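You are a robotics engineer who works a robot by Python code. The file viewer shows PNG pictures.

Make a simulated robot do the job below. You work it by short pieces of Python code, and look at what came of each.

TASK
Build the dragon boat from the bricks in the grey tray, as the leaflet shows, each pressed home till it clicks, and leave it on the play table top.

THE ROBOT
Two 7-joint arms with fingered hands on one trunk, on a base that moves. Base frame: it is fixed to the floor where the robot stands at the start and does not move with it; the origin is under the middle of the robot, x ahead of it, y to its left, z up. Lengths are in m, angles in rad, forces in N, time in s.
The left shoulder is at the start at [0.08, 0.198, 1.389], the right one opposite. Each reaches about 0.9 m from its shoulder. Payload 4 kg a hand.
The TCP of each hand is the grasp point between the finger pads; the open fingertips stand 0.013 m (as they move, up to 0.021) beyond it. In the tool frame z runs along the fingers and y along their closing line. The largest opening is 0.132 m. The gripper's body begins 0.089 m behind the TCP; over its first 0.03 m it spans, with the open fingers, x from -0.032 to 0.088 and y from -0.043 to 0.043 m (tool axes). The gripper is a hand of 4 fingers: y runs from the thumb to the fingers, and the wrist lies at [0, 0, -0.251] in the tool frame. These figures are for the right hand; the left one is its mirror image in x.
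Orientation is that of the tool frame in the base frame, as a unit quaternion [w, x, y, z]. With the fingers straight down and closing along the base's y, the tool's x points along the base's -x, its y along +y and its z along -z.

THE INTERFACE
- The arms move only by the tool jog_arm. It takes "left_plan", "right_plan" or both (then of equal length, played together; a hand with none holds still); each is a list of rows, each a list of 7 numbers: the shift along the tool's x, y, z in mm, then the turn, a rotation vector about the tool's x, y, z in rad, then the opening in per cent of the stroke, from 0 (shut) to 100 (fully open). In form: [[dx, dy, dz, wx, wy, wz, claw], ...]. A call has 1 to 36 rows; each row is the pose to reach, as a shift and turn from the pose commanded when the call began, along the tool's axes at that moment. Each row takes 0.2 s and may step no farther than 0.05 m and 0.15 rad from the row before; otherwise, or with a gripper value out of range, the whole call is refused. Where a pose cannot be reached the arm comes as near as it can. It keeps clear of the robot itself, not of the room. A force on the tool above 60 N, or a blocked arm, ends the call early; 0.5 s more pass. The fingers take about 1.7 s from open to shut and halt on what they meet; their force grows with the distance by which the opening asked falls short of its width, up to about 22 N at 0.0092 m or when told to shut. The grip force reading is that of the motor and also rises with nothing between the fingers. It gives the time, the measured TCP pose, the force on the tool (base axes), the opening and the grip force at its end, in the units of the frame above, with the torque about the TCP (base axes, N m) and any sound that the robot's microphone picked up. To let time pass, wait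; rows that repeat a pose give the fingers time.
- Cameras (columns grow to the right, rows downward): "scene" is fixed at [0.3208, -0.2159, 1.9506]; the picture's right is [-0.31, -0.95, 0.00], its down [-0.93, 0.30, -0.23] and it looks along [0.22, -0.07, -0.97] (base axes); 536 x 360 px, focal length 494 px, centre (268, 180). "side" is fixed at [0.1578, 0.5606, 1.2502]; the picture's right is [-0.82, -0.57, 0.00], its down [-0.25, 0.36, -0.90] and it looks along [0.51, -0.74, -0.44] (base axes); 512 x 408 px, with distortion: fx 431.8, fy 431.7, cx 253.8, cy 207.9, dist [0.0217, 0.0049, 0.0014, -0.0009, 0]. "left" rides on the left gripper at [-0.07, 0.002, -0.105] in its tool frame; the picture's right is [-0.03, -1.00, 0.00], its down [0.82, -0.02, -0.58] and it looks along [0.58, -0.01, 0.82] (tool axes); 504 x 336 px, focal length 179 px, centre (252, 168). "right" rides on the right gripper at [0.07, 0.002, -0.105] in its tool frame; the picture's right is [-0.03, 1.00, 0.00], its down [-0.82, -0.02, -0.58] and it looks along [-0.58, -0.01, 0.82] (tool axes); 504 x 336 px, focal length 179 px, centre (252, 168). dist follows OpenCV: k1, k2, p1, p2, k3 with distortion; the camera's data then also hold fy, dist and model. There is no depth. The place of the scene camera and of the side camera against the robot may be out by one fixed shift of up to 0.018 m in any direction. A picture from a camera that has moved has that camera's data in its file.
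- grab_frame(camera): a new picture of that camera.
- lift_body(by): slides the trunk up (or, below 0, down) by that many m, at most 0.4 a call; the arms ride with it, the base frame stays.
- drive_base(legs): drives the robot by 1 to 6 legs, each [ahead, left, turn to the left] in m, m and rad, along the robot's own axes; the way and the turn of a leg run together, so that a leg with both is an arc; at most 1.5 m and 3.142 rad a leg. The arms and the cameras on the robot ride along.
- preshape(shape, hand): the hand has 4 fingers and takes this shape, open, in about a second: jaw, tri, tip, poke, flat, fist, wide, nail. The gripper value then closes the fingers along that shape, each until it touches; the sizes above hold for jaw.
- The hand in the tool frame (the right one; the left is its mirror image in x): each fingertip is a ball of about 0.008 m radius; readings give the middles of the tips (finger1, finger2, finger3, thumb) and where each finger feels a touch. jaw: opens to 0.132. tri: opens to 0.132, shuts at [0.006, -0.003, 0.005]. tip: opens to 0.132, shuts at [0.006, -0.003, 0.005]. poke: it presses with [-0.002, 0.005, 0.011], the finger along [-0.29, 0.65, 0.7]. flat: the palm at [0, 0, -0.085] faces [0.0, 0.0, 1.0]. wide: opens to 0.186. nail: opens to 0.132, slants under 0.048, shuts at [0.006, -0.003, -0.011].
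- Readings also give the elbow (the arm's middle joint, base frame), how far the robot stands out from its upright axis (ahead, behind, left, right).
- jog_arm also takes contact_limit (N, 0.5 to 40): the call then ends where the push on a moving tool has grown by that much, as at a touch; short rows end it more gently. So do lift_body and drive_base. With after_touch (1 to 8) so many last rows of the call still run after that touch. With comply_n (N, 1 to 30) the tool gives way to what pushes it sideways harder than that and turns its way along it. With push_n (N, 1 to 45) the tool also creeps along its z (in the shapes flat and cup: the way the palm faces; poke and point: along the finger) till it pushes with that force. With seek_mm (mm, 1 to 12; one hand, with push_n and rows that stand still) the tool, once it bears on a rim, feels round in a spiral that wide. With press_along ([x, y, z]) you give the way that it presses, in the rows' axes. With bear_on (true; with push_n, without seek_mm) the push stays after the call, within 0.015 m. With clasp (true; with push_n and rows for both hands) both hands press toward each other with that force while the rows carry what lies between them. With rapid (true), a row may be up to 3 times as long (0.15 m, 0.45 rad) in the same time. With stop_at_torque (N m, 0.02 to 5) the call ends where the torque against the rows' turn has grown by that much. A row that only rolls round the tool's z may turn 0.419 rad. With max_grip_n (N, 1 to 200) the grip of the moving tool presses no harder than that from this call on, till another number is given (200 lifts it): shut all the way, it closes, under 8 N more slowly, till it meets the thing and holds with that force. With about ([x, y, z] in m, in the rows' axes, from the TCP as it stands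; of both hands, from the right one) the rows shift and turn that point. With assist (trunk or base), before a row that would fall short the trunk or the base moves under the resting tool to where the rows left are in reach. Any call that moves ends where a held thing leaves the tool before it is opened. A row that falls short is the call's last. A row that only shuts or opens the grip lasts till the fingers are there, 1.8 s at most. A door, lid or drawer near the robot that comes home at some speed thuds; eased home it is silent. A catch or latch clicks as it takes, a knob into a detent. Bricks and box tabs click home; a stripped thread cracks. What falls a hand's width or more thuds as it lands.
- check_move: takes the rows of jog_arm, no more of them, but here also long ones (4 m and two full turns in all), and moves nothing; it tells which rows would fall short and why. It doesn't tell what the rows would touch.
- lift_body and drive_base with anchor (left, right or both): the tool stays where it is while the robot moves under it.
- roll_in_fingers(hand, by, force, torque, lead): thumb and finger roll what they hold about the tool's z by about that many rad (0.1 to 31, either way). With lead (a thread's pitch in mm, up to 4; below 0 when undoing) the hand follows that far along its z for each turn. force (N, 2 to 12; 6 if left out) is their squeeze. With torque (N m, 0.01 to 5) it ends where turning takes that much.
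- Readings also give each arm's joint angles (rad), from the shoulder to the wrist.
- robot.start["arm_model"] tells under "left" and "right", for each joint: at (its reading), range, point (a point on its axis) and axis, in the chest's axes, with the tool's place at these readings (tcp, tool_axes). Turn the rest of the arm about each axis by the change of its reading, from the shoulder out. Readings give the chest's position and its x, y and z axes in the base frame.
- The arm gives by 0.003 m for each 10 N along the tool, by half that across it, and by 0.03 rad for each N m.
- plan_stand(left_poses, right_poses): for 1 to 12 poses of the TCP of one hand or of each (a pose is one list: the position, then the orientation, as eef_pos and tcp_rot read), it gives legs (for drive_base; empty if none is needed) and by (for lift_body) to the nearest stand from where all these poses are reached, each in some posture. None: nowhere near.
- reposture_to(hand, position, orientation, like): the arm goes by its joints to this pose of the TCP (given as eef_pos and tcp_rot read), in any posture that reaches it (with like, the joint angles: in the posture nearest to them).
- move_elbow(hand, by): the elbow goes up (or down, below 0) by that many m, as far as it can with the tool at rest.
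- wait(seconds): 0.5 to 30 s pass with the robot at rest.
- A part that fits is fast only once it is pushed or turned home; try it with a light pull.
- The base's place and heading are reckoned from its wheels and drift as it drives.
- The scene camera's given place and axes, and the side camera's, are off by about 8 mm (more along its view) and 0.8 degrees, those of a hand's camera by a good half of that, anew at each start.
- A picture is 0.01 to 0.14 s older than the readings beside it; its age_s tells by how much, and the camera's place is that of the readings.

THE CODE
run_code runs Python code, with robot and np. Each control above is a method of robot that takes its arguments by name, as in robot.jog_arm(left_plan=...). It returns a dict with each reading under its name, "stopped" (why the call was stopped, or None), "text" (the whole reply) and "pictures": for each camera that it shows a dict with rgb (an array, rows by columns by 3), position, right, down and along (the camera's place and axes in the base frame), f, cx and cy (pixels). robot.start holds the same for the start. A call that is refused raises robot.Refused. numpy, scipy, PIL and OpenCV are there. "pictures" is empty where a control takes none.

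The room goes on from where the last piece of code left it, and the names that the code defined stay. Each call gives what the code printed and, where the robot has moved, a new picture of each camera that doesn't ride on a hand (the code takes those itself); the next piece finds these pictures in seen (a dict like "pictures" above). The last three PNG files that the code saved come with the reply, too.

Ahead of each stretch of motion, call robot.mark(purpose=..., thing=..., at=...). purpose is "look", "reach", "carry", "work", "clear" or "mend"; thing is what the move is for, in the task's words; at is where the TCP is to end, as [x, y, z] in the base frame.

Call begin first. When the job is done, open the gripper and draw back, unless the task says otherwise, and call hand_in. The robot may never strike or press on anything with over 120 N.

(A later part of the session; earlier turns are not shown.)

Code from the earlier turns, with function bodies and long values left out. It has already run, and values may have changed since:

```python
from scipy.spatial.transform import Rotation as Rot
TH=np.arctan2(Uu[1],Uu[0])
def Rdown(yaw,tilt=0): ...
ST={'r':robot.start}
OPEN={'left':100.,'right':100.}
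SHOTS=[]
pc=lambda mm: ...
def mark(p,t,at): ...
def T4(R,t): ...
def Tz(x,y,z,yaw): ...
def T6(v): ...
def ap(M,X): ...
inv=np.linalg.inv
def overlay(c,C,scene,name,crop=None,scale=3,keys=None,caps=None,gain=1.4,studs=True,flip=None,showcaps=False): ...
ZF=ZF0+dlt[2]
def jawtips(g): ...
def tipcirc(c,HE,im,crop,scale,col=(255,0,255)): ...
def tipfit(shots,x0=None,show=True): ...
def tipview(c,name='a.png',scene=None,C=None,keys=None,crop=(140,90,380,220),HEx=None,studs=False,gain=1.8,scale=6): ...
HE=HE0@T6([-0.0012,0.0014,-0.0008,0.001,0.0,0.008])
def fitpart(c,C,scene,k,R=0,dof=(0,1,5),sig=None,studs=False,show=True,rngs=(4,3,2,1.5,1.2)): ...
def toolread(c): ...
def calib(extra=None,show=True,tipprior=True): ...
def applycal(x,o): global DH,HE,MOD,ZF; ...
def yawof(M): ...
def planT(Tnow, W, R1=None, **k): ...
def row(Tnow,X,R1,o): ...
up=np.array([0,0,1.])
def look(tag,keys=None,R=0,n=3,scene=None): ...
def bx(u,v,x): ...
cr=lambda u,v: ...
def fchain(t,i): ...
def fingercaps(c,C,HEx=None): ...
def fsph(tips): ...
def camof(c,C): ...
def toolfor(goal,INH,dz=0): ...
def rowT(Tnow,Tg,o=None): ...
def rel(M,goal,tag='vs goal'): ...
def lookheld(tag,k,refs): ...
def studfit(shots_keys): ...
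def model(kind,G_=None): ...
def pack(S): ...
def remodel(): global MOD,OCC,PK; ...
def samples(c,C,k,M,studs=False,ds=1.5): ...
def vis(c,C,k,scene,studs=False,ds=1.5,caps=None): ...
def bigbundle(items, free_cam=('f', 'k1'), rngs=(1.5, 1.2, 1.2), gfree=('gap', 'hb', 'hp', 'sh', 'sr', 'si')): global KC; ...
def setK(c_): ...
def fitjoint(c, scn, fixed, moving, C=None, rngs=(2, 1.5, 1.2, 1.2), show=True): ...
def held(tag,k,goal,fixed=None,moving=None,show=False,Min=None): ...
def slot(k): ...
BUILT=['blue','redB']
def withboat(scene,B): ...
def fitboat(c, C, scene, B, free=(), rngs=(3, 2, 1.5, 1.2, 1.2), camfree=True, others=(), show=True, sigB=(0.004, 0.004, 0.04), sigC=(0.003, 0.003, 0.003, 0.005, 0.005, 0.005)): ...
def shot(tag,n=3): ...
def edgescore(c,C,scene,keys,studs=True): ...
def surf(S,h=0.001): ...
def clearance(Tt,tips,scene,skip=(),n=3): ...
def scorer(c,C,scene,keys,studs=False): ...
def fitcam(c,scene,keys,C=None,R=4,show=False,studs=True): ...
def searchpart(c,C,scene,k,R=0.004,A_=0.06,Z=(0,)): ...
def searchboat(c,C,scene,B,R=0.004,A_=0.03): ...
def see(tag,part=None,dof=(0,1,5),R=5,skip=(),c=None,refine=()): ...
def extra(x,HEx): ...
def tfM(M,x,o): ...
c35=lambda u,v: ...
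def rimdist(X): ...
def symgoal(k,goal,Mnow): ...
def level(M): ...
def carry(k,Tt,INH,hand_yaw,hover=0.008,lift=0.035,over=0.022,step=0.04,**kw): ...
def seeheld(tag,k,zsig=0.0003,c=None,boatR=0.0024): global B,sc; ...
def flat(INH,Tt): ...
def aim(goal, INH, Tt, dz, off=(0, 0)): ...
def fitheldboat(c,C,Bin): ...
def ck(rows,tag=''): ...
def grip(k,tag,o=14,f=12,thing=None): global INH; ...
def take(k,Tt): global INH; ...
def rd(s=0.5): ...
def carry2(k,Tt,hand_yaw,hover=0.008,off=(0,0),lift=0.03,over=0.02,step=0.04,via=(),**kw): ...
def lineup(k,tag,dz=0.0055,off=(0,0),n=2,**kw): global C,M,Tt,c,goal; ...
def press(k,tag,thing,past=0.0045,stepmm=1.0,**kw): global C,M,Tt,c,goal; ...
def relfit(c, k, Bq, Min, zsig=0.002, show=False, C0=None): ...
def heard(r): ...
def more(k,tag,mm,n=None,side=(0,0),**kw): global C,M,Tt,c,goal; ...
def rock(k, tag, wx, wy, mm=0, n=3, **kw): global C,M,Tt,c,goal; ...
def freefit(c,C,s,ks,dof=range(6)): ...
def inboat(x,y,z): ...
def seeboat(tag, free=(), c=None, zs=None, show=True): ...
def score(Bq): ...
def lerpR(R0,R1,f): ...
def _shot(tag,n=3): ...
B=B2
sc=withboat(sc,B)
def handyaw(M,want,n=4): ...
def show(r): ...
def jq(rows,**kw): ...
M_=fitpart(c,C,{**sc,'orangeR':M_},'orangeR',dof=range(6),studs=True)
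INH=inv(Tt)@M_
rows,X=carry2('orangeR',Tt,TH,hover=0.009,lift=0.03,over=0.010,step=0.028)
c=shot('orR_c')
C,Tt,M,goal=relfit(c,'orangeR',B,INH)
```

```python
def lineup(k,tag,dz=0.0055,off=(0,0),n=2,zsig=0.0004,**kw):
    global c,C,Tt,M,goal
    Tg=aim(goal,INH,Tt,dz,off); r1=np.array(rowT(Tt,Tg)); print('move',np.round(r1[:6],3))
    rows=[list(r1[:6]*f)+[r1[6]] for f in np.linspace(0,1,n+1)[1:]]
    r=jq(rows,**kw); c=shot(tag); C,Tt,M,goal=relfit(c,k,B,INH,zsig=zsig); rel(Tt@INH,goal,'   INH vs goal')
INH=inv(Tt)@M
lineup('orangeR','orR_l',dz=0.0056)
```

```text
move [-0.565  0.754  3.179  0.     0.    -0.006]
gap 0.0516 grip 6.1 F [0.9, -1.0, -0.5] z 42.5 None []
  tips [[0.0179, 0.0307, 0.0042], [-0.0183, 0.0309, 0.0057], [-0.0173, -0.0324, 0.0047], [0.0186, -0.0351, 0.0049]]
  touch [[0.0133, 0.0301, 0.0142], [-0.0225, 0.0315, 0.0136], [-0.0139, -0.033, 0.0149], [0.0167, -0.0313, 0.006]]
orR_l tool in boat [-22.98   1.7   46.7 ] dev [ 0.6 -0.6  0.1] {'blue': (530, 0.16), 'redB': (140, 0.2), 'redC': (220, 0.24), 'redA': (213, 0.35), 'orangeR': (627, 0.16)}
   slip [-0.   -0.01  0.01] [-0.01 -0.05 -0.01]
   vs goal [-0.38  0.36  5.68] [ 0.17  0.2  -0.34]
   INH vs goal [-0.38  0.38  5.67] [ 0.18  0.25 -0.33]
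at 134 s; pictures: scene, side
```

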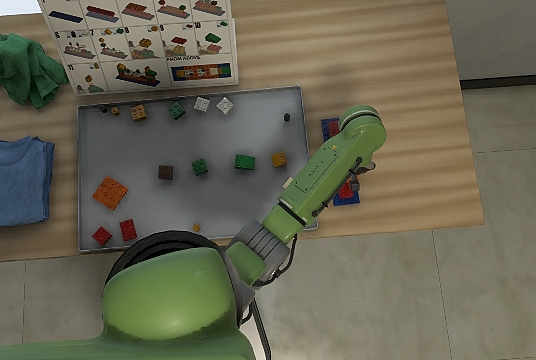

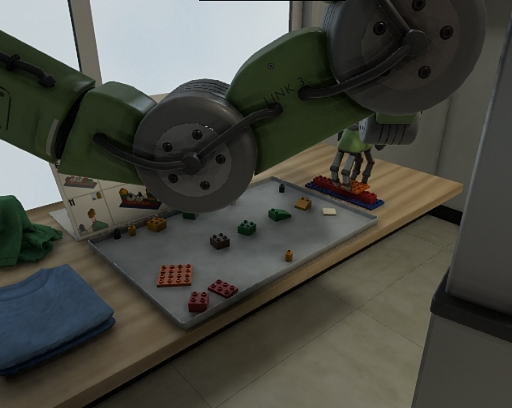

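```python
def setdown(k,tag,thing,zs,gain=0.7,off=(0,0),zsig=0.002,**kw):
    global c,C,Tt,M,goal
    h=(inv(goal)@Tt@INH)[2,3]; r1=np.array(rowT(Tt,aim(goal,INH,Tt,h,off)))[:6]*gain; d=Tt[:3,:3].T@(-up)
    rows=[list(r1[:3]+d*(h*1000-z))+list(r1[3:])+[OPEN['right']] for z in zs]
    mark('work',thing,Tt[:3,3]-up*h)
    r=jq(rows,**kw); c=shot(tag); C,Tt,M,goal=relfit(c,k,B,INH,zsig=zsig); return r
r=setdown('orangeR','orR_p','orange 4x4 plate',(5.0,4.2,3.2,2,1,0,-1))
```

```text
gap 0.0514 grip 6.0 F [-0.3, 2.3, 8.8] z 38.8 None []
  tips [[0.0179, 0.0307, 0.0042], [-0.0183, 0.0309, 0.0057], [-0.0173, -0.0324, 0.0047], [0.0186, -0.0351, 0.0049]]
  touch [[0.0154, 0.0308, 0.012], [-0.0227, 0.0314, 0.0132], [-0.0146, -0.0327, 0.013], [0.0169, -0.0313, 0.0064]]
orR_p tool in boat [-23.32   1.2   43.98] dev [ 0.1 -0.   1.3] {'blue': (525, 0.16), 'redB': (160, 0.23), 'redC': (217, 0.22), 'redA': (235, 0.3), 'orangeR': (631, 0.15)}
   slip [-0.22 -0.04  0.44] [-0.49 -0.18 -0.01]
   vs goal [-0.    0.02  3.38] [-0.26 -0.1   0.07]
at 136 s; pictures: scene, side
```

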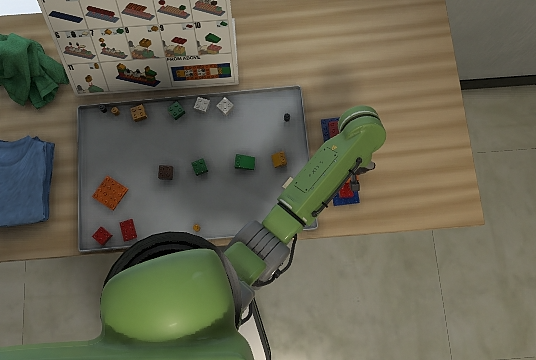

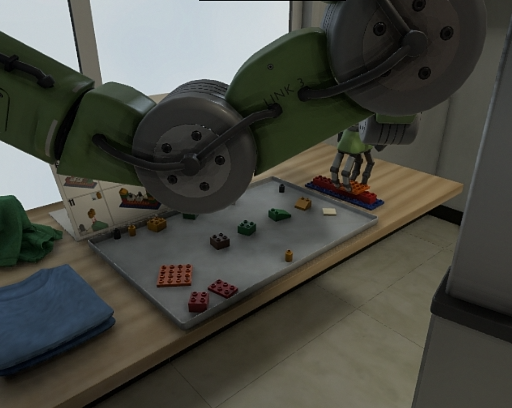

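```python
mark('work','orange 4x4 plate',inboat(-32,0,50))
R0=Tt[:3,:3]; Rb=Rdown(yawof(B)); tb=(inv(B)@Tt)[:3,3]*1000; print(tb)
sag=4.3  # commanded pose lies this far under the measured one
P=[(tb[0],tb[1],tb[2]+3.3,43,0),(tb[0],tb[1],tb[2]+3.3,70,0),(tb[0]-1,0.8,51+sag,70,.3),(-28,0.3,57+sag,70,.7),(-32,0,57.5+sag,60,1),(-32,0,57.5+sag,0,1)]
rows=[rowT(Tt,T4(lerpR(R0,Rb,f),inboat(x,y,z)),pc(o)) for x,y,z,o,f in P]
r=jq(rows,max_grip_n=12)
c,C,Tt,S_=seeboat('orR_t',['orangeR'],zs=(0.003,0.0045))
overlay(c,C,S_,'a.png',crop=(150,60,370,290),scale=4,caps=fingercaps(c,C))
```

```text
[-23.3154   1.2027  43.9771]
gap 0.0 grip 12.3 F [0.6, -0.6, -1.4] z 53.9 None []
  tips [[0.0182, 0.0073, 0.0052], [-0.0172, 0.0066, 0.0052], [-0.0179, -0.0059, 0.0046], [0.0187, -0.0034, 0.0053]]
  touch None
orR_t tool in boat [-32.83   0.27  57.18] dev [-0.  -0.7  0.1] {'blue': (395, 0.14), 'redB': (63, 0.26), 'redC': (230, 0.27), 'redA': (129, 0.25), 'orangeR': (225, 0.14)}
   orangeR vs slot [-0.16 -0.04  3.58] [-0.26  0.18 -0.04]
at 140 s; pictures: scene, side, a.png
```

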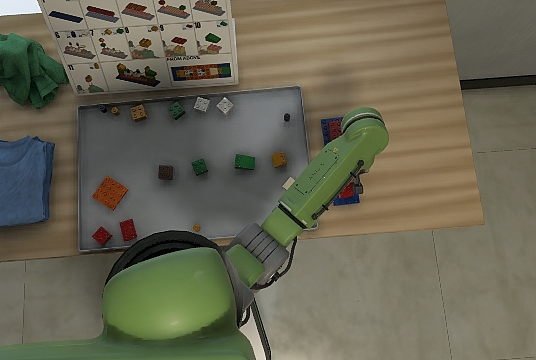

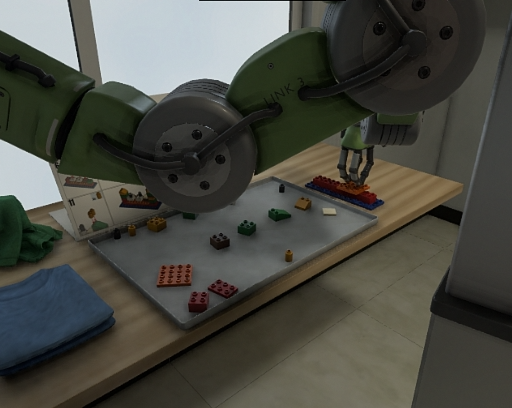

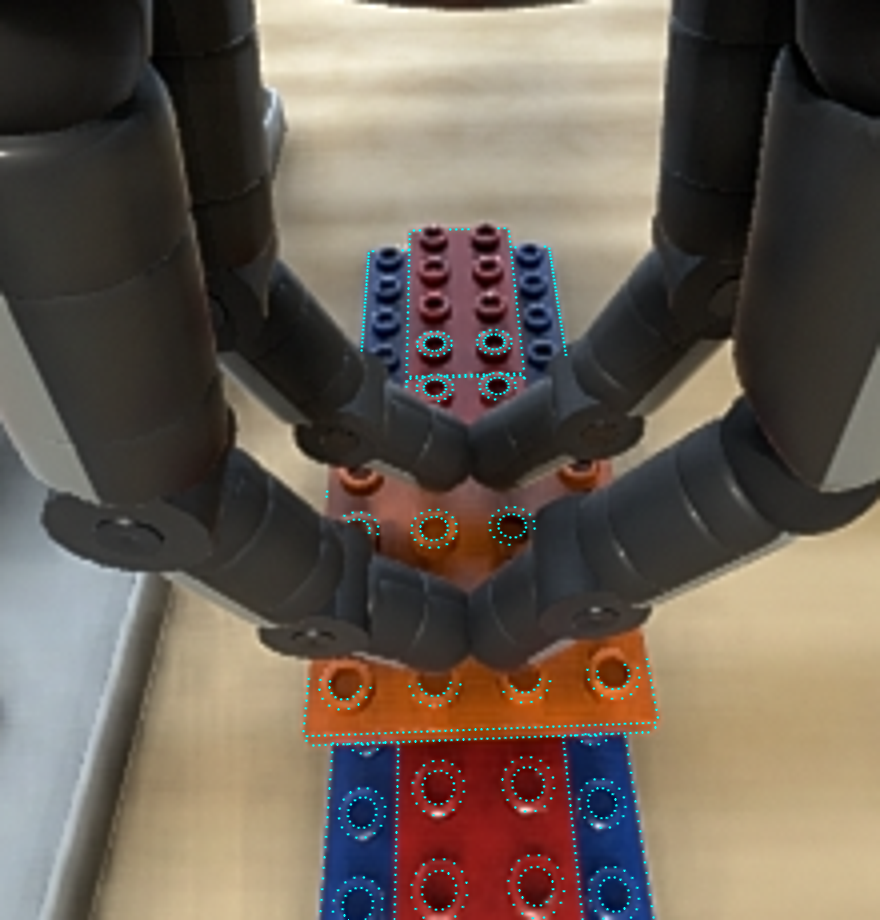

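```python
r=jq([[-0.8,0,2.5,0,0,0,0],[-0.5,0.5,2.5,0,0,0,0],[0,1.2,2.5,0,0,0,0],[0.4,1.8,2.5,0,0,0,0]]+[[0.6,2.2,2.5,0,0,0,0]]*5,push_n=35)
c,C,Tt,S_=seeboat('orR_t2',['orangeR'],zs=(0,0.0015,0.003))
```

```text
gap 0.0 grip 11.8 F [-3.6, 0.5, 32.7] z 44.9 None ['heard: click']
  tips [[0.0191, 0.006, 0.0041], [-0.0178, 0.0051, 0.0049], [-0.018, -0.0053, 0.0047], [0.0189, -0.0037, 0.0044]]
  touch None
orR_t2 tool in boat [-31.84  -0.14  49.12] dev [ 0.4  0.1 -0.3] {'blue': (389, 0.13), 'redB': (77, 0.29), 'redC': (227, 0.23), 'redA': (178, 0.3), 'orangeR': (212, 0.16)}
   orangeR vs slot [-0.11 -0.01  0.27] [-0.   -0.24  0.06]
at 142 s; pictures: scene, side
```

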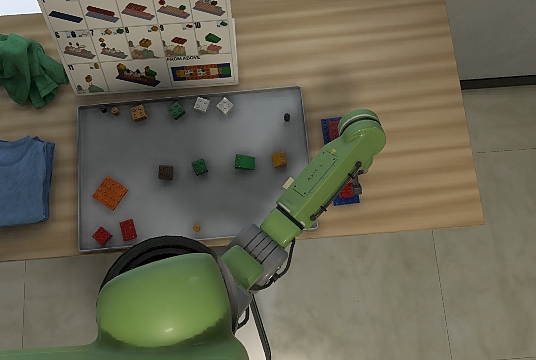

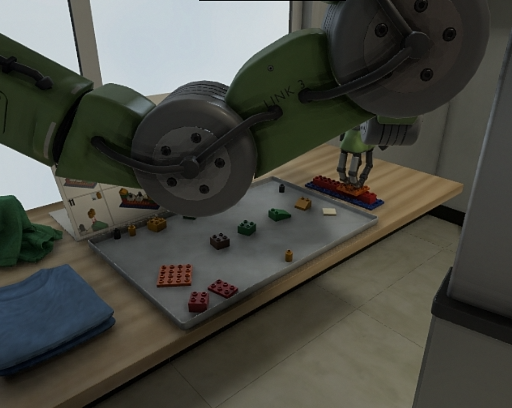

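```python
BUILT.append('orangeR'); sc=withboat(sc,B)
def cmdpose(Tfree,lastrow,Tt,F,k=0.00048):
    T=Tfree@T6([lastrow[0]/1000,lastrow[1]/1000,0]+list(lastrow[3:6])); T[2,3]=Tt[2,3]-k*F; return T
Tfree=SHOTS[-2]['C']@inv(HE); Tc=cmdpose(Tfree,[0.6,2.2,0,0,0,0],Tt,32.7)
M=sc['orangeL']
for want in (-38,52):
  for dx in (-.008,.008):
    hy=handyaw(M,TH+np.radians(want)); T=T4(Rdown(hy),M[:3,3]+up*0.014)@Tz(dx,0,0,0); print(round(np.degrees(hy-TH)),dx,clearance(T,jawtips(.072),sc,n=4))
hy=handyaw(M,TH+np.radians(-38)); T=T4(Rdown(hy),M[:3,3]+up*0.034)@Tz(-.008,0,0,0); X=T[:3,3]; p=Tc[:3,3]
rows=planT(Tc,[[p[0],p[1],0.832],[X[0],X[1],0.832],X],Rdown(hy),op=pc(72),rwin=(0.1,0.9),owin=(0.15,0.75),rad=0.03,step=0.045); print(len(rows)); ck(rows)
```

```text
-38 -0.008 [('orangeL', 4.1), ('rim', 16.3), ('redplate', 29.8), ('red22', 58.3)]
-38 0.008 [('orangeL', 4.1), ('rim', 7.4), ('redplate', 19.6), ('red22', 42.5)]
52 -0.008 [('orangeL', 4.1), ('rim', 10.9), ('red22', 25.7), ('redplate', 44.6)]
52 0.008 [('orangeL', 4.1), ('red22', 16.9), ('rim', 22.6), ('redplate', 28.7)]
18
 every row is in reach
at 142 s; pictures: scene, side
```

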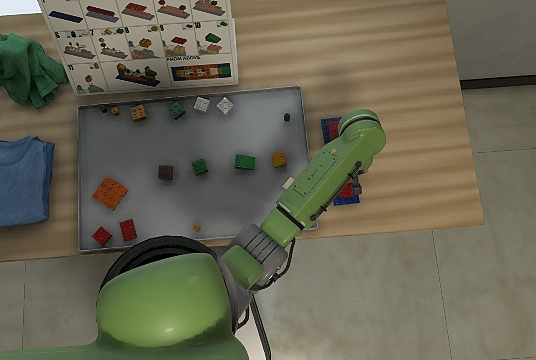

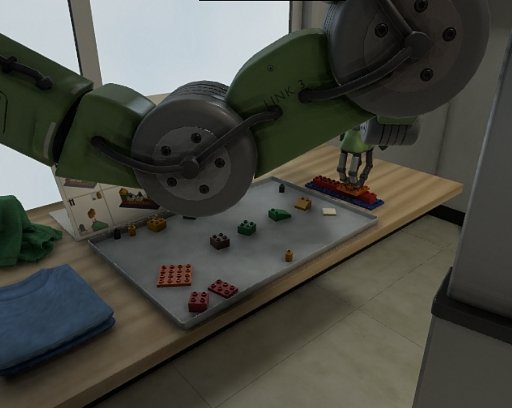

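```python
def compose(T0,T1,rows):
    # rows planned from T1, restated from T0
    out=[]
    for w in rows:
        Tg=T1@T4(Rot.from_rotvec(w[3:6]).as_matrix(),np.array(w[:3])/1000); out.append(rowT(T0,Tg,w[6]))
    return out
def from_load(Tc,rise,W,R1,**kw):
    T1=Tz(0,0,rise,0)@Tc; o=OPEN['right']
    return [rowT(Tc,Tz(0,0,rise*.5,0)@Tc,o),rowT(Tc,T1,o)]+compose(Tc,T1,planT(T1,W,R1,**kw))
rows=from_load(Tc,0.022,[[p[0],p[1],0.832],[X[0],X[1],0.832],X],Rdown(hy),op=pc(72),rwin=(0.1,0.9),owin=(0.1,0.75),rad=0.03,step=0.045); print(len(rows)); ck(rows)
mark('reach','orange 4x4 plate',X-up*0.02)
r=jq(rows)
c,C,Tt=see('orL_h','orangeL')
overlay(c,C,sc,'a.png',crop=(100,40,420,300),scale=3,caps=fingercaps(c,C))
```

```text
19
 every row is in reach
gap 0.0711 grip 0.1 F [0.4, 0.5, -1.0] z 27.2 None []
  tips [[0.0186, 0.0436, 0.0052], [-0.0181, 0.0444, 0.0056], [-0.0179, -0.0441, 0.0047], [0.0184, -0.0444, 0.0054]]
  touch None
pts 1494 med|e| 0.134 inl 0.92
orangeL moved [ 0.15 -0.05  0.  ] [ 0.    0.   -0.01]
tool uv [0.6544 0.2209] over floor 28.6 z [-0.0003 -0.0035 -1.    ] dev [0.9 0.3 0.8]
  in tool [ 6.44  2.23 28.54] yaw -89.39
at 147 s; pictures: scene, side, a.png
```

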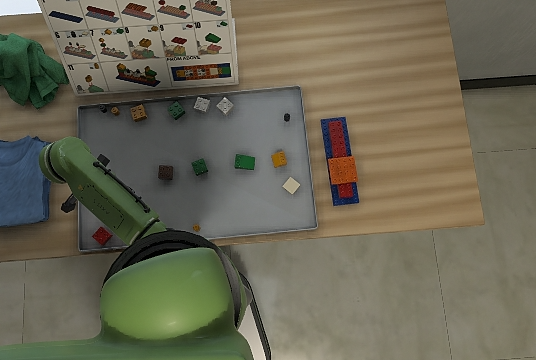

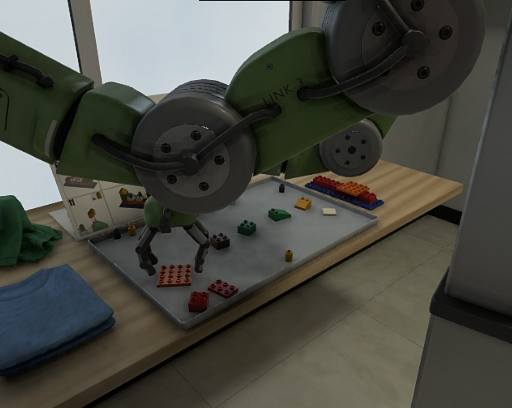

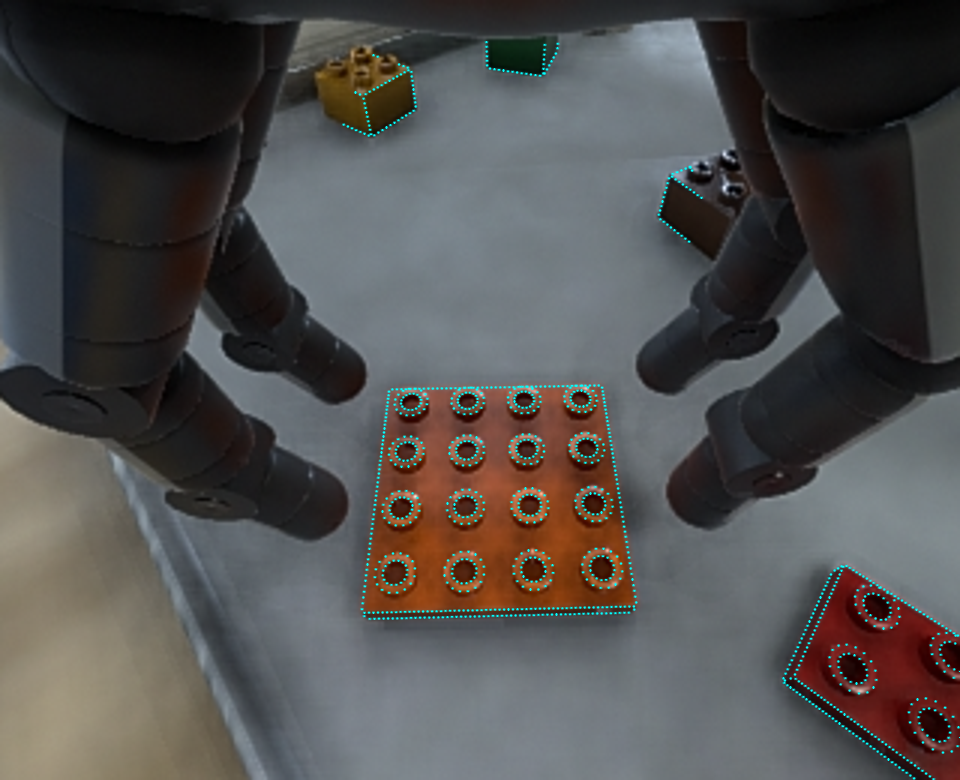

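```python
M=sc['orangeL']; hy=handyaw(M,TH+np.radians(-38))
rows=[rowT(Tt,T4(Rdown(hy),M[:3,3]+up*z)@Tz(-.0083,0,0,0),pc(72)) for z in (.024,.018,.0145,.0126)]
rows.append(rows[-1][:6]+[pc(43)])
r=jq(rows,max_grip_n=6)
c,C,Tt=see('orL_g','orangeL',dof=range(6))
tipview(c,'a.png',sc,C,crop=(140,110,380,250),scale=5)
```

```text
gap 0.0522 grip 5.2 F [0.6, -0.4, 4.1] z 15.4 None []
  tips [[0.0182, 0.031, 0.0057], [-0.0177, 0.0335, 0.0048], [-0.0175, -0.0344, 0.0048], [0.0196, -0.0331, 0.0048]]
  touch [[0.0199, 0.0317, 0.0108], [-0.0186, 0.0307, 0.0092], [-0.0177, -0.031, 0.0089], [0.0182, -0.0296, 0.0071]]
pts 1259 med|e| 0.123 inl 0.93
orangeL moved [-1.15  0.15  0.15] [ 0.35  0.25 -0.41]
tool uv [0.6578 0.222 ] over floor 15.4 z [ 0.0038  0.0028 -1.    ] dev [ 1.4  0.  -0.2]
  in tool [ 8.2   0.2  15.28] yaw -89.77
at 149 s; pictures: scene, side, a.png
```

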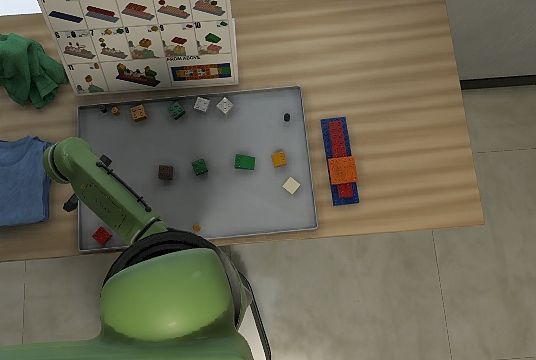

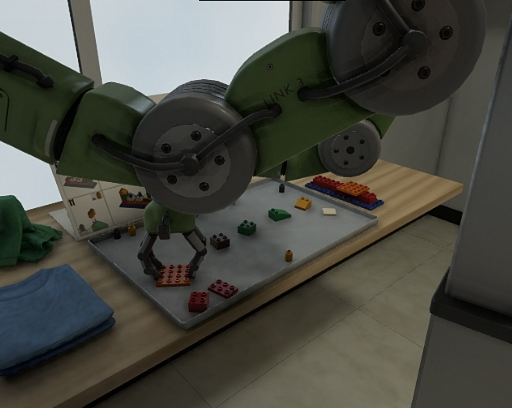

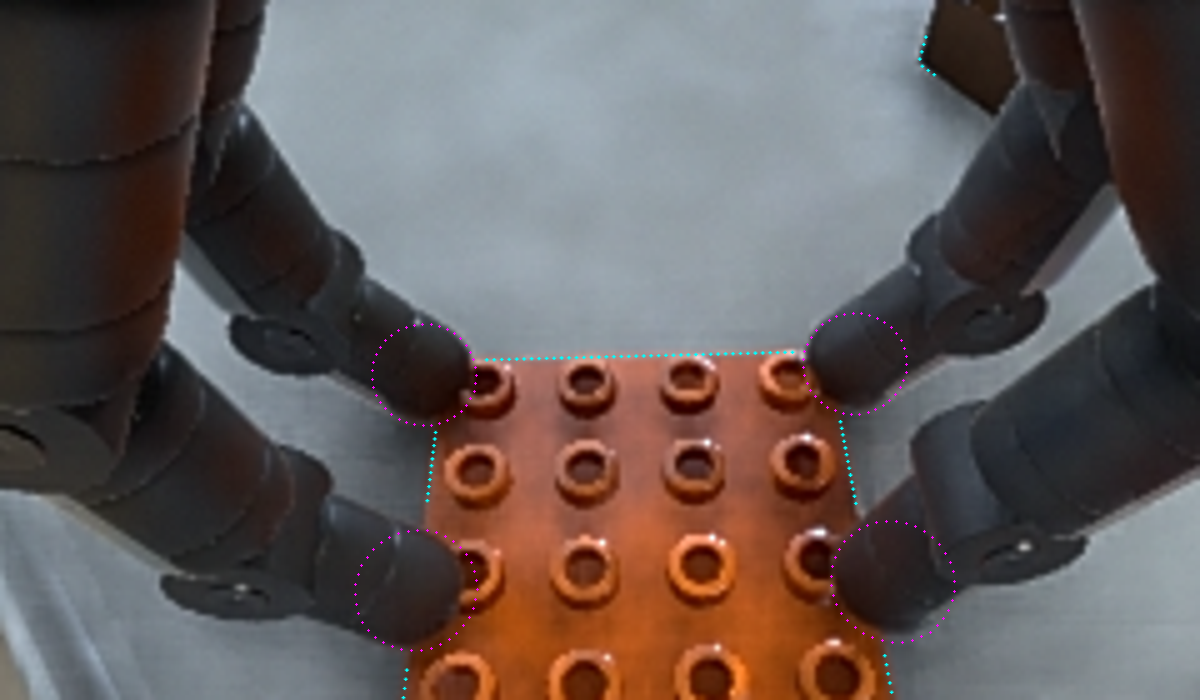

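```python
take('orangeL',Tt)
mark('carry','orange 4x4 plate',ap(B@slot('orangeL'),[0.008,0,0.015]))
r=jq([[0,0,-z,0,0,0,pc(43)] for z in (1.5,3.5,6.5,10)])
c=shot('orL_l1'); C=fitcam(c,{**sc,'orangeL':toolread(c)@INH},list(sc),R=3); Tt=C@inv(HE)
def heldfit(c,C,k,Z=(0,-.002,-.004,-.007)):
    Tt=C@inv(HE); s={**sc,k:Tt@INH}; M_=searchpart(c,C,s,k,0.0016,0.03,Z=Z); M_=fitpart(c,C,{**s,k:M_},k,dof=range(6),studs=True,rngs=(2,1.5,1.2))
    print('over floor %.1f'%((M_[2,3]-ZF)*1000)); rel(inv(Tt)@M_,INH,'slip'); return M_
M_=heldfit(c,C,'orangeL')
```

```text
INH [ 8.2   0.2  15.43]
gap 0.0495 grip 5.9 F [-0.6, -0.3, 0.1] z 22.7 None []
  tips [[0.0182, 0.031, 0.0057], [-0.0177, 0.032, 0.0048], [-0.018, -0.0315, 0.0062], [0.0187, -0.0316, 0.005]]
  touch [[0.0202, 0.0321, 0.0137], [-0.0193, 0.0312, 0.0123], [-0.0189, -0.0317, 0.0127], [0.0183, -0.0284, 0.0075]]
pts 601 med|e| 0.138 inl 0.92
orangeL moved [ 0.1273 -0.7304  0.8851] [-0.8183  0.8966  0.2105] sg [0.0001 0.0001 0.0002 0.0051 0.0074 0.0027]
over floor 6.5
slip [ 0.13  0.07 -1.11] [-0.82  0.9   0.21]
at 150 s; pictures: scene, side
```

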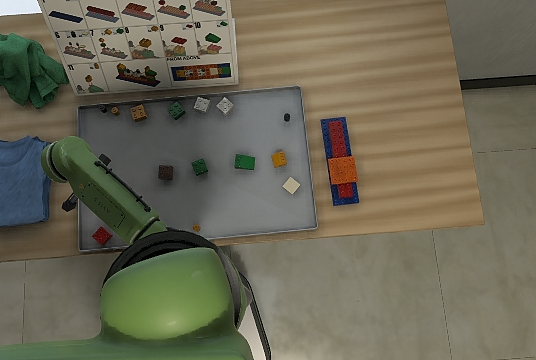

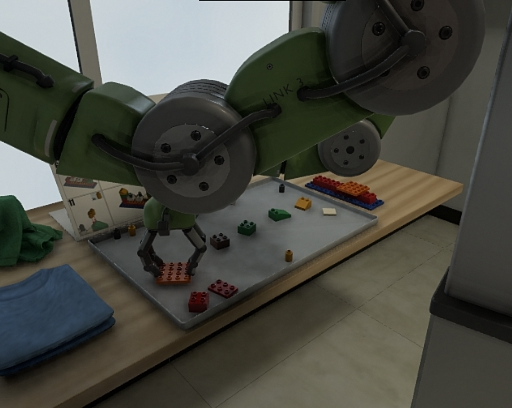

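```python
INH=inv(Tt)@M_
r=robot.wait(seconds=1.0); ST['r']=r; show(r)
c=shot('orL_l2'); C=fitcam(c,{**sc,'orangeL':toolread(c)@INH},list(sc),R=3); Tt=C@inv(HE)
M_=heldfit(c,C,'orangeL',Z=(0,-.001,-.002))
```

```text
gap 0.0492 grip 6.3 F [0.4, -0.6, -0.7] z 23.0 None []
  tips [[0.0182, 0.031, 0.0057], [-0.0177, 0.032, 0.0048], [-0.018, -0.0315, 0.0062], [0.0187, -0.0316, 0.005]]
  touch [[0.0198, 0.0325, 0.0137], [-0.0193, 0.0323, 0.0137], [-0.0184, -0.0317, 0.0121], [0.0179, -0.029, 0.007]]
pts 603 med|e| 0.138 inl 0.94
orangeL moved [ 0.0089 -0.0761  0.0526] [-0.3099 -0.2061  0.004 ] sg [0.0001 0.0001 0.0002 0.0051 0.0075 0.0028]
over floor 6.9
slip [ 0.01 -0.08  0.05] [-0.31 -0.21  0.  ]
at 151 s; pictures: scene, side
```

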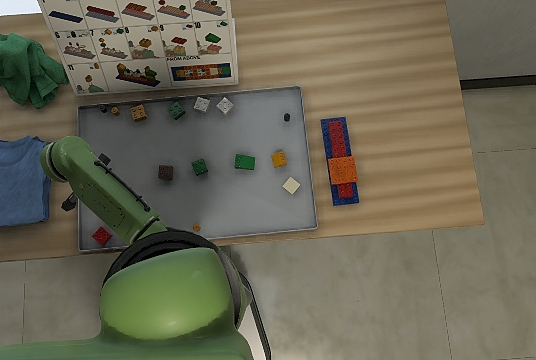

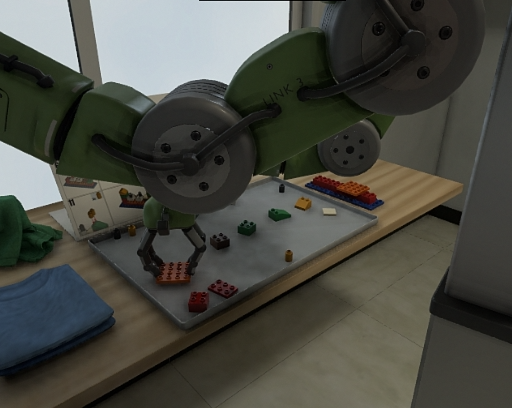

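```python
INH=inv(Tt)@M_
rows,X=carry2('orangeL',Tt,TH,hover=0.0125,off=(0.002,0),lift=0.03,over=0.010,step=0.036)
ck(rows); mark('carry','orange 4x4 plate',X)
r=jq(rows)
c=shot('orL_c'); C,Tt,M,goal=relfit(c,'orangeL',B,INH)
overlay(c,C,{**sc,'orangeL':M},'a.png',crop=(150,60,370,290),scale=4,caps=fingercaps(c,C))
```

```text
rows 22 yaw 360.46175082574274 top 0.826
 every row is in reach
gap 0.0431 grip 0.1 F [-0.5, -0.5, -0.2] z 60.0 stopped in row 22 (right hand): the held thing left the tool; the commanded pose is now the measured one ['stopped in row 22 (right hand): the held thing left the tool; the commanded pose is now the measured one']
  tips [[0.0179, 0.0293, 0.005], [-0.0172, 0.0282, 0.005], [-0.0184, -0.0293, 0.005], [0.0198, -0.0289, 0.0051]]
  touch None
orL_c tool in boat [38.13 15.01 64.25] dev [ 0.6 -1.7 -0. ] {'blue': (43, 0.1), 'redB': (0, 9.0), 'redA': (87, 0.16), 'orangeR': (542, 0.13), 'orangeL': (291, 0.48)}
   slip [ 1.44 -1.74 -0.56] [ 0.08  0.16 -0.87]
   vs goal [-13.64  -3.63  21.5 ] [-0.38  0.51 -1.09]
at 156 s; pictures: scene, side, a.png
```

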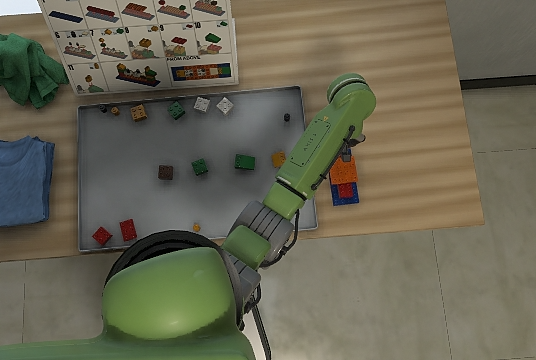

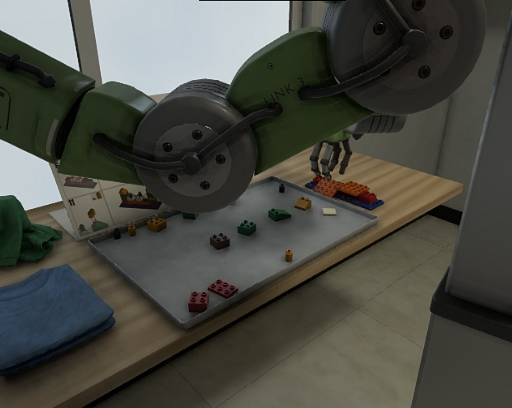

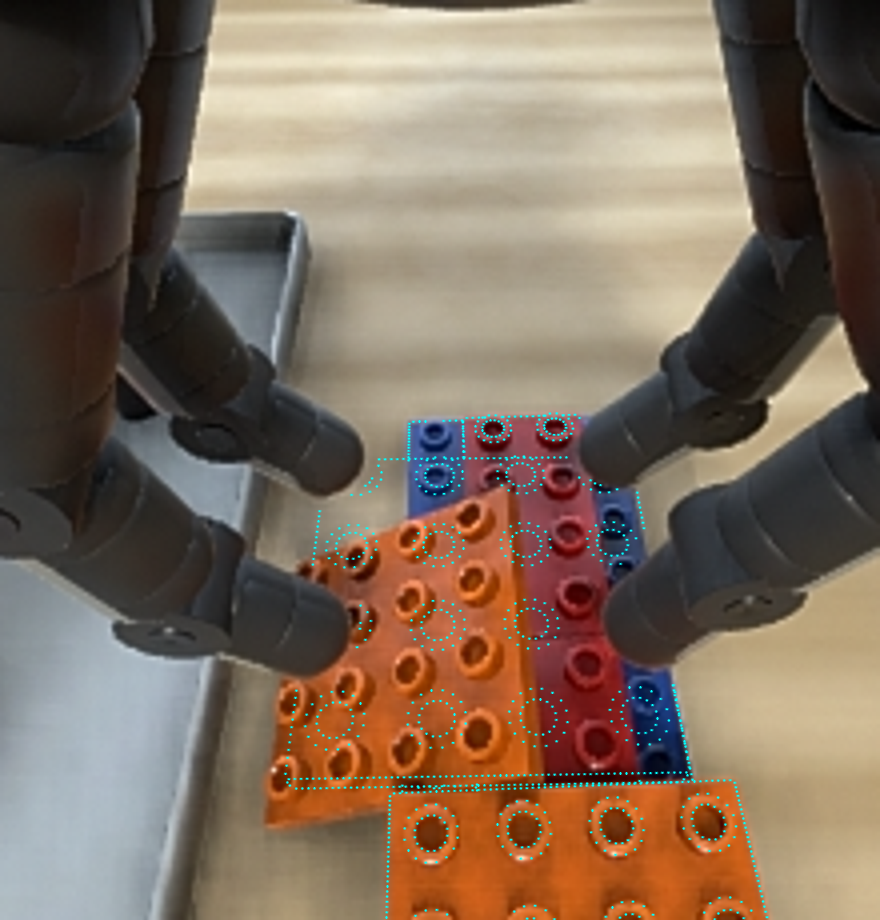

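```python
import cv2
overlay(c,C,{},'b.png',crop=(200,70,330,200),scale=8)
# stud centres read off the last picture (4x view of crop 150,60..370,290, turned by 180 deg)
pts={(0,0):(474,516),(1,0):(478,578),(2,0):(480,652),(3,0):(484,734),(0,1):(412,536),(1,1):(411,597),(2,1):(411,668),(3,1):(406,746),(0,2):(355,555),(2,2):(350,686),(3,2):(343,760),(2,3):(291,701),(3,3):(281,773)}
K=np.array([[c['f'],0,c['cx']],[0,c['f'],c['cy']],[0,0,1.]])
obj=np.array([[(1.5-i)*.016,(j-1.5)*.016,.0064+.00435] for i,j in pts]); img=np.array([[370-x/4-.5,290-y/4-.5] for x,y in pts.values()])
ok,rv,tv=cv2.solvePnP(obj,img,K,None,flags=cv2.SOLVEPNP_IPPE)
Mo=C@T4(cv2.Rodrigues(rv)[0],tv.ravel()); rel(Mo,B,'in boat')
s={**sc,'orangeL':Mo}; Mo=fitpart(c,C,s,'orangeL',dof=range(6),sig=[.004]*3+[.08]*3,studs=True,rngs=(3,2,1.5,1.2,1.2)); rel(Mo,B,'in boat')
for x in (-1,1):
    for y in (-1,1): print(x,y,np.round(ap(inv(B)@Mo,[x*.03184,y*.03184,0])*1000,1))
overlay(c,C,{**sc,'orangeL':Mo},'a.png',crop=(200,70,330,200),scale=8,caps=fingercaps(c,C))
```

```text
in boat [31.92 29.81 16.01] [-28.52   0.78   0.18]
pts 608 med|e| 0.174 inl 0.90
orangeL moved [0.1528 0.3729 0.5578] [-2.384  -0.9093 -0.356 ] sg [0.0002 0.0002 0.0003 0.0059 0.0053 0.0032]
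in boat [32.08 30.41 16.32] [-30.91  -0.21   0.07]
-1 -1 [ 0.2  3.  32.6]
-1 1 [ 0.2 57.7 -0.1]
1 -1 [63.9  3.2 32.8]
1 1 [63.9 57.8  0.1]
at 156 s; pictures: b.png, a.png
```

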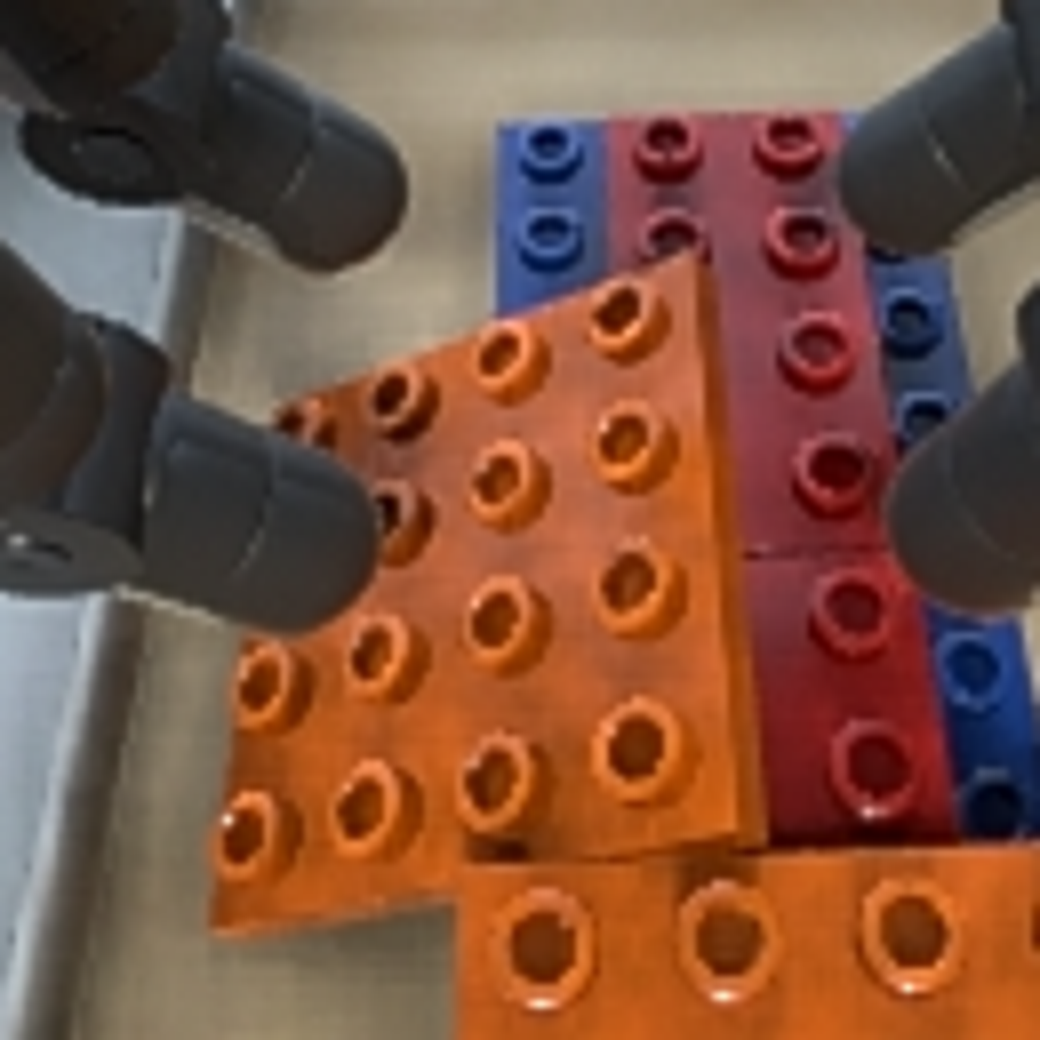

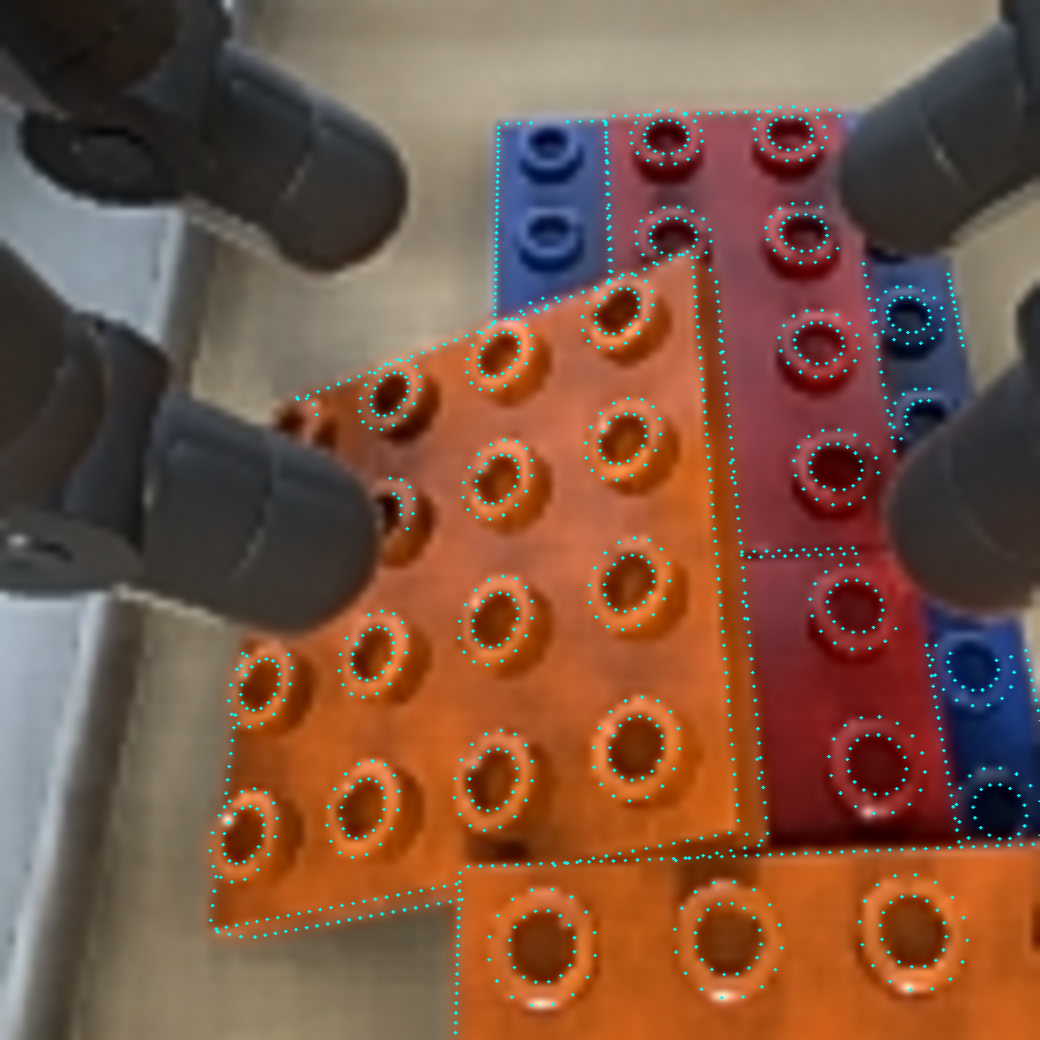

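```python
sc['orangeL']=Mo
mark('mend','orange 4x4 plate',inboat(32,42.5,17))
r=robot.preshape(shape='tip',hand='right'); ST['r']=r; OPEN['right']=100; show(r)
c=shot('tip0'); overlay(c,C,{},'a.png',crop=(0,0,504,336),scale=2.5)
```

```text
gap 0.1226 grip 0.1 F [-0.8, -0.7, 0.0] z 59.7 None []
  tips [[0.0179, 0.071, 0.0058], [-0.0184, 0.071, 0.006], [-0.0178, -0.0702, 0.0058], [0.0184, -0.0706, 0.0065]]
  touch None
at 157 s; pictures: scene, side, a.png
```

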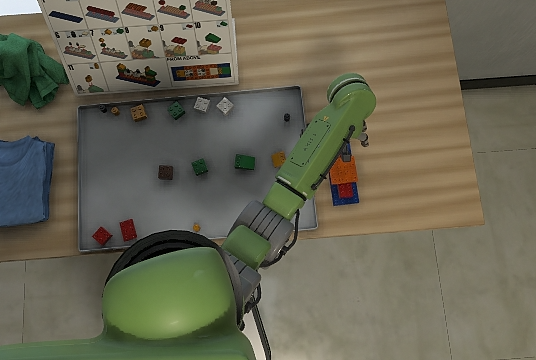

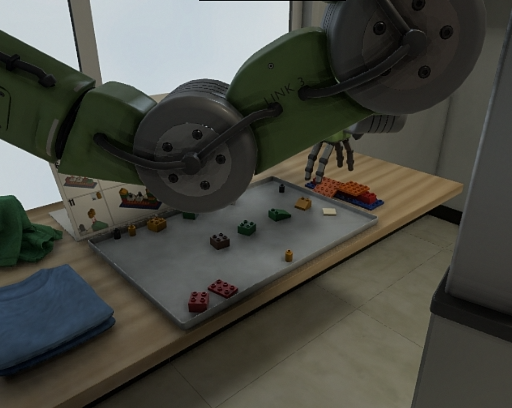

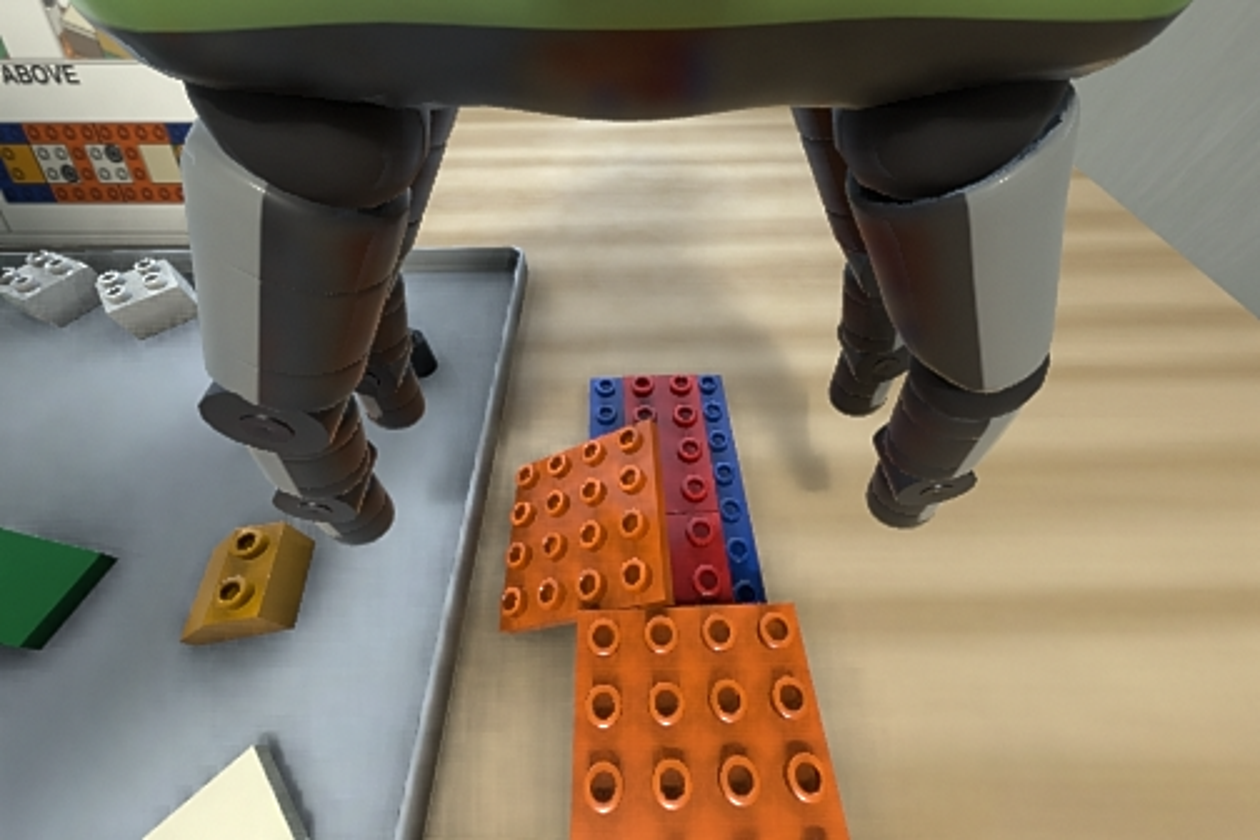

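```python
def Rfor(Mk,yaw):
    # hand straight onto the part's top, its yaw given in the part's frame
    return Mk[:3,:3]@Rdown(yaw)
Rg=Rfor(Mo,np.pi/2); print(np.round(B[:3,:3].T@Rg,2))
X=ap(Mo,[0,0.012,0.0032+0.005+0.052]); print(np.round(ap(inv(B),X)*1000,1))
rows=planT(Tt,[X],Rg,op=pc(72),rwin=(0,1),owin=(0,0.7),step=0.03); print(len(rows)); ck(rows)
r=jq(rows)
c,C,Tt,S_=seeboat('orL_m1')
overlay(c,C,sc,'a.png',crop=(60,20,460,320),scale=3,caps=fingercaps(c,C))
```

```text
[[ 0.   -1.    0.  ]
 [-0.86 -0.   -0.51]
 [ 0.51 -0.   -0.86]]
[31.8 71.6 61.8]
14
 every row is in reach
gap 0.0715 grip 0.1 F [0.0, -1.3, 0.0] z 59.3 None []
  tips [[0.018, 0.0439, 0.0047], [-0.0183, 0.0446, 0.005], [-0.0181, -0.0438, 0.0049], [0.0182, -0.0446, 0.0056]]
  touch None
orL_m1 tool in boat [31.53 72.06 62.25] dev [-0.9 -1.9 -0.2] {'blue': (855, 0.29), 'redB': (133, 0.27), 'redC': (201, 0.21), 'redA': (338, 0.2), 'orangeR': (767, 0.17)}
at 160 s; pictures: scene, side, a.png
```

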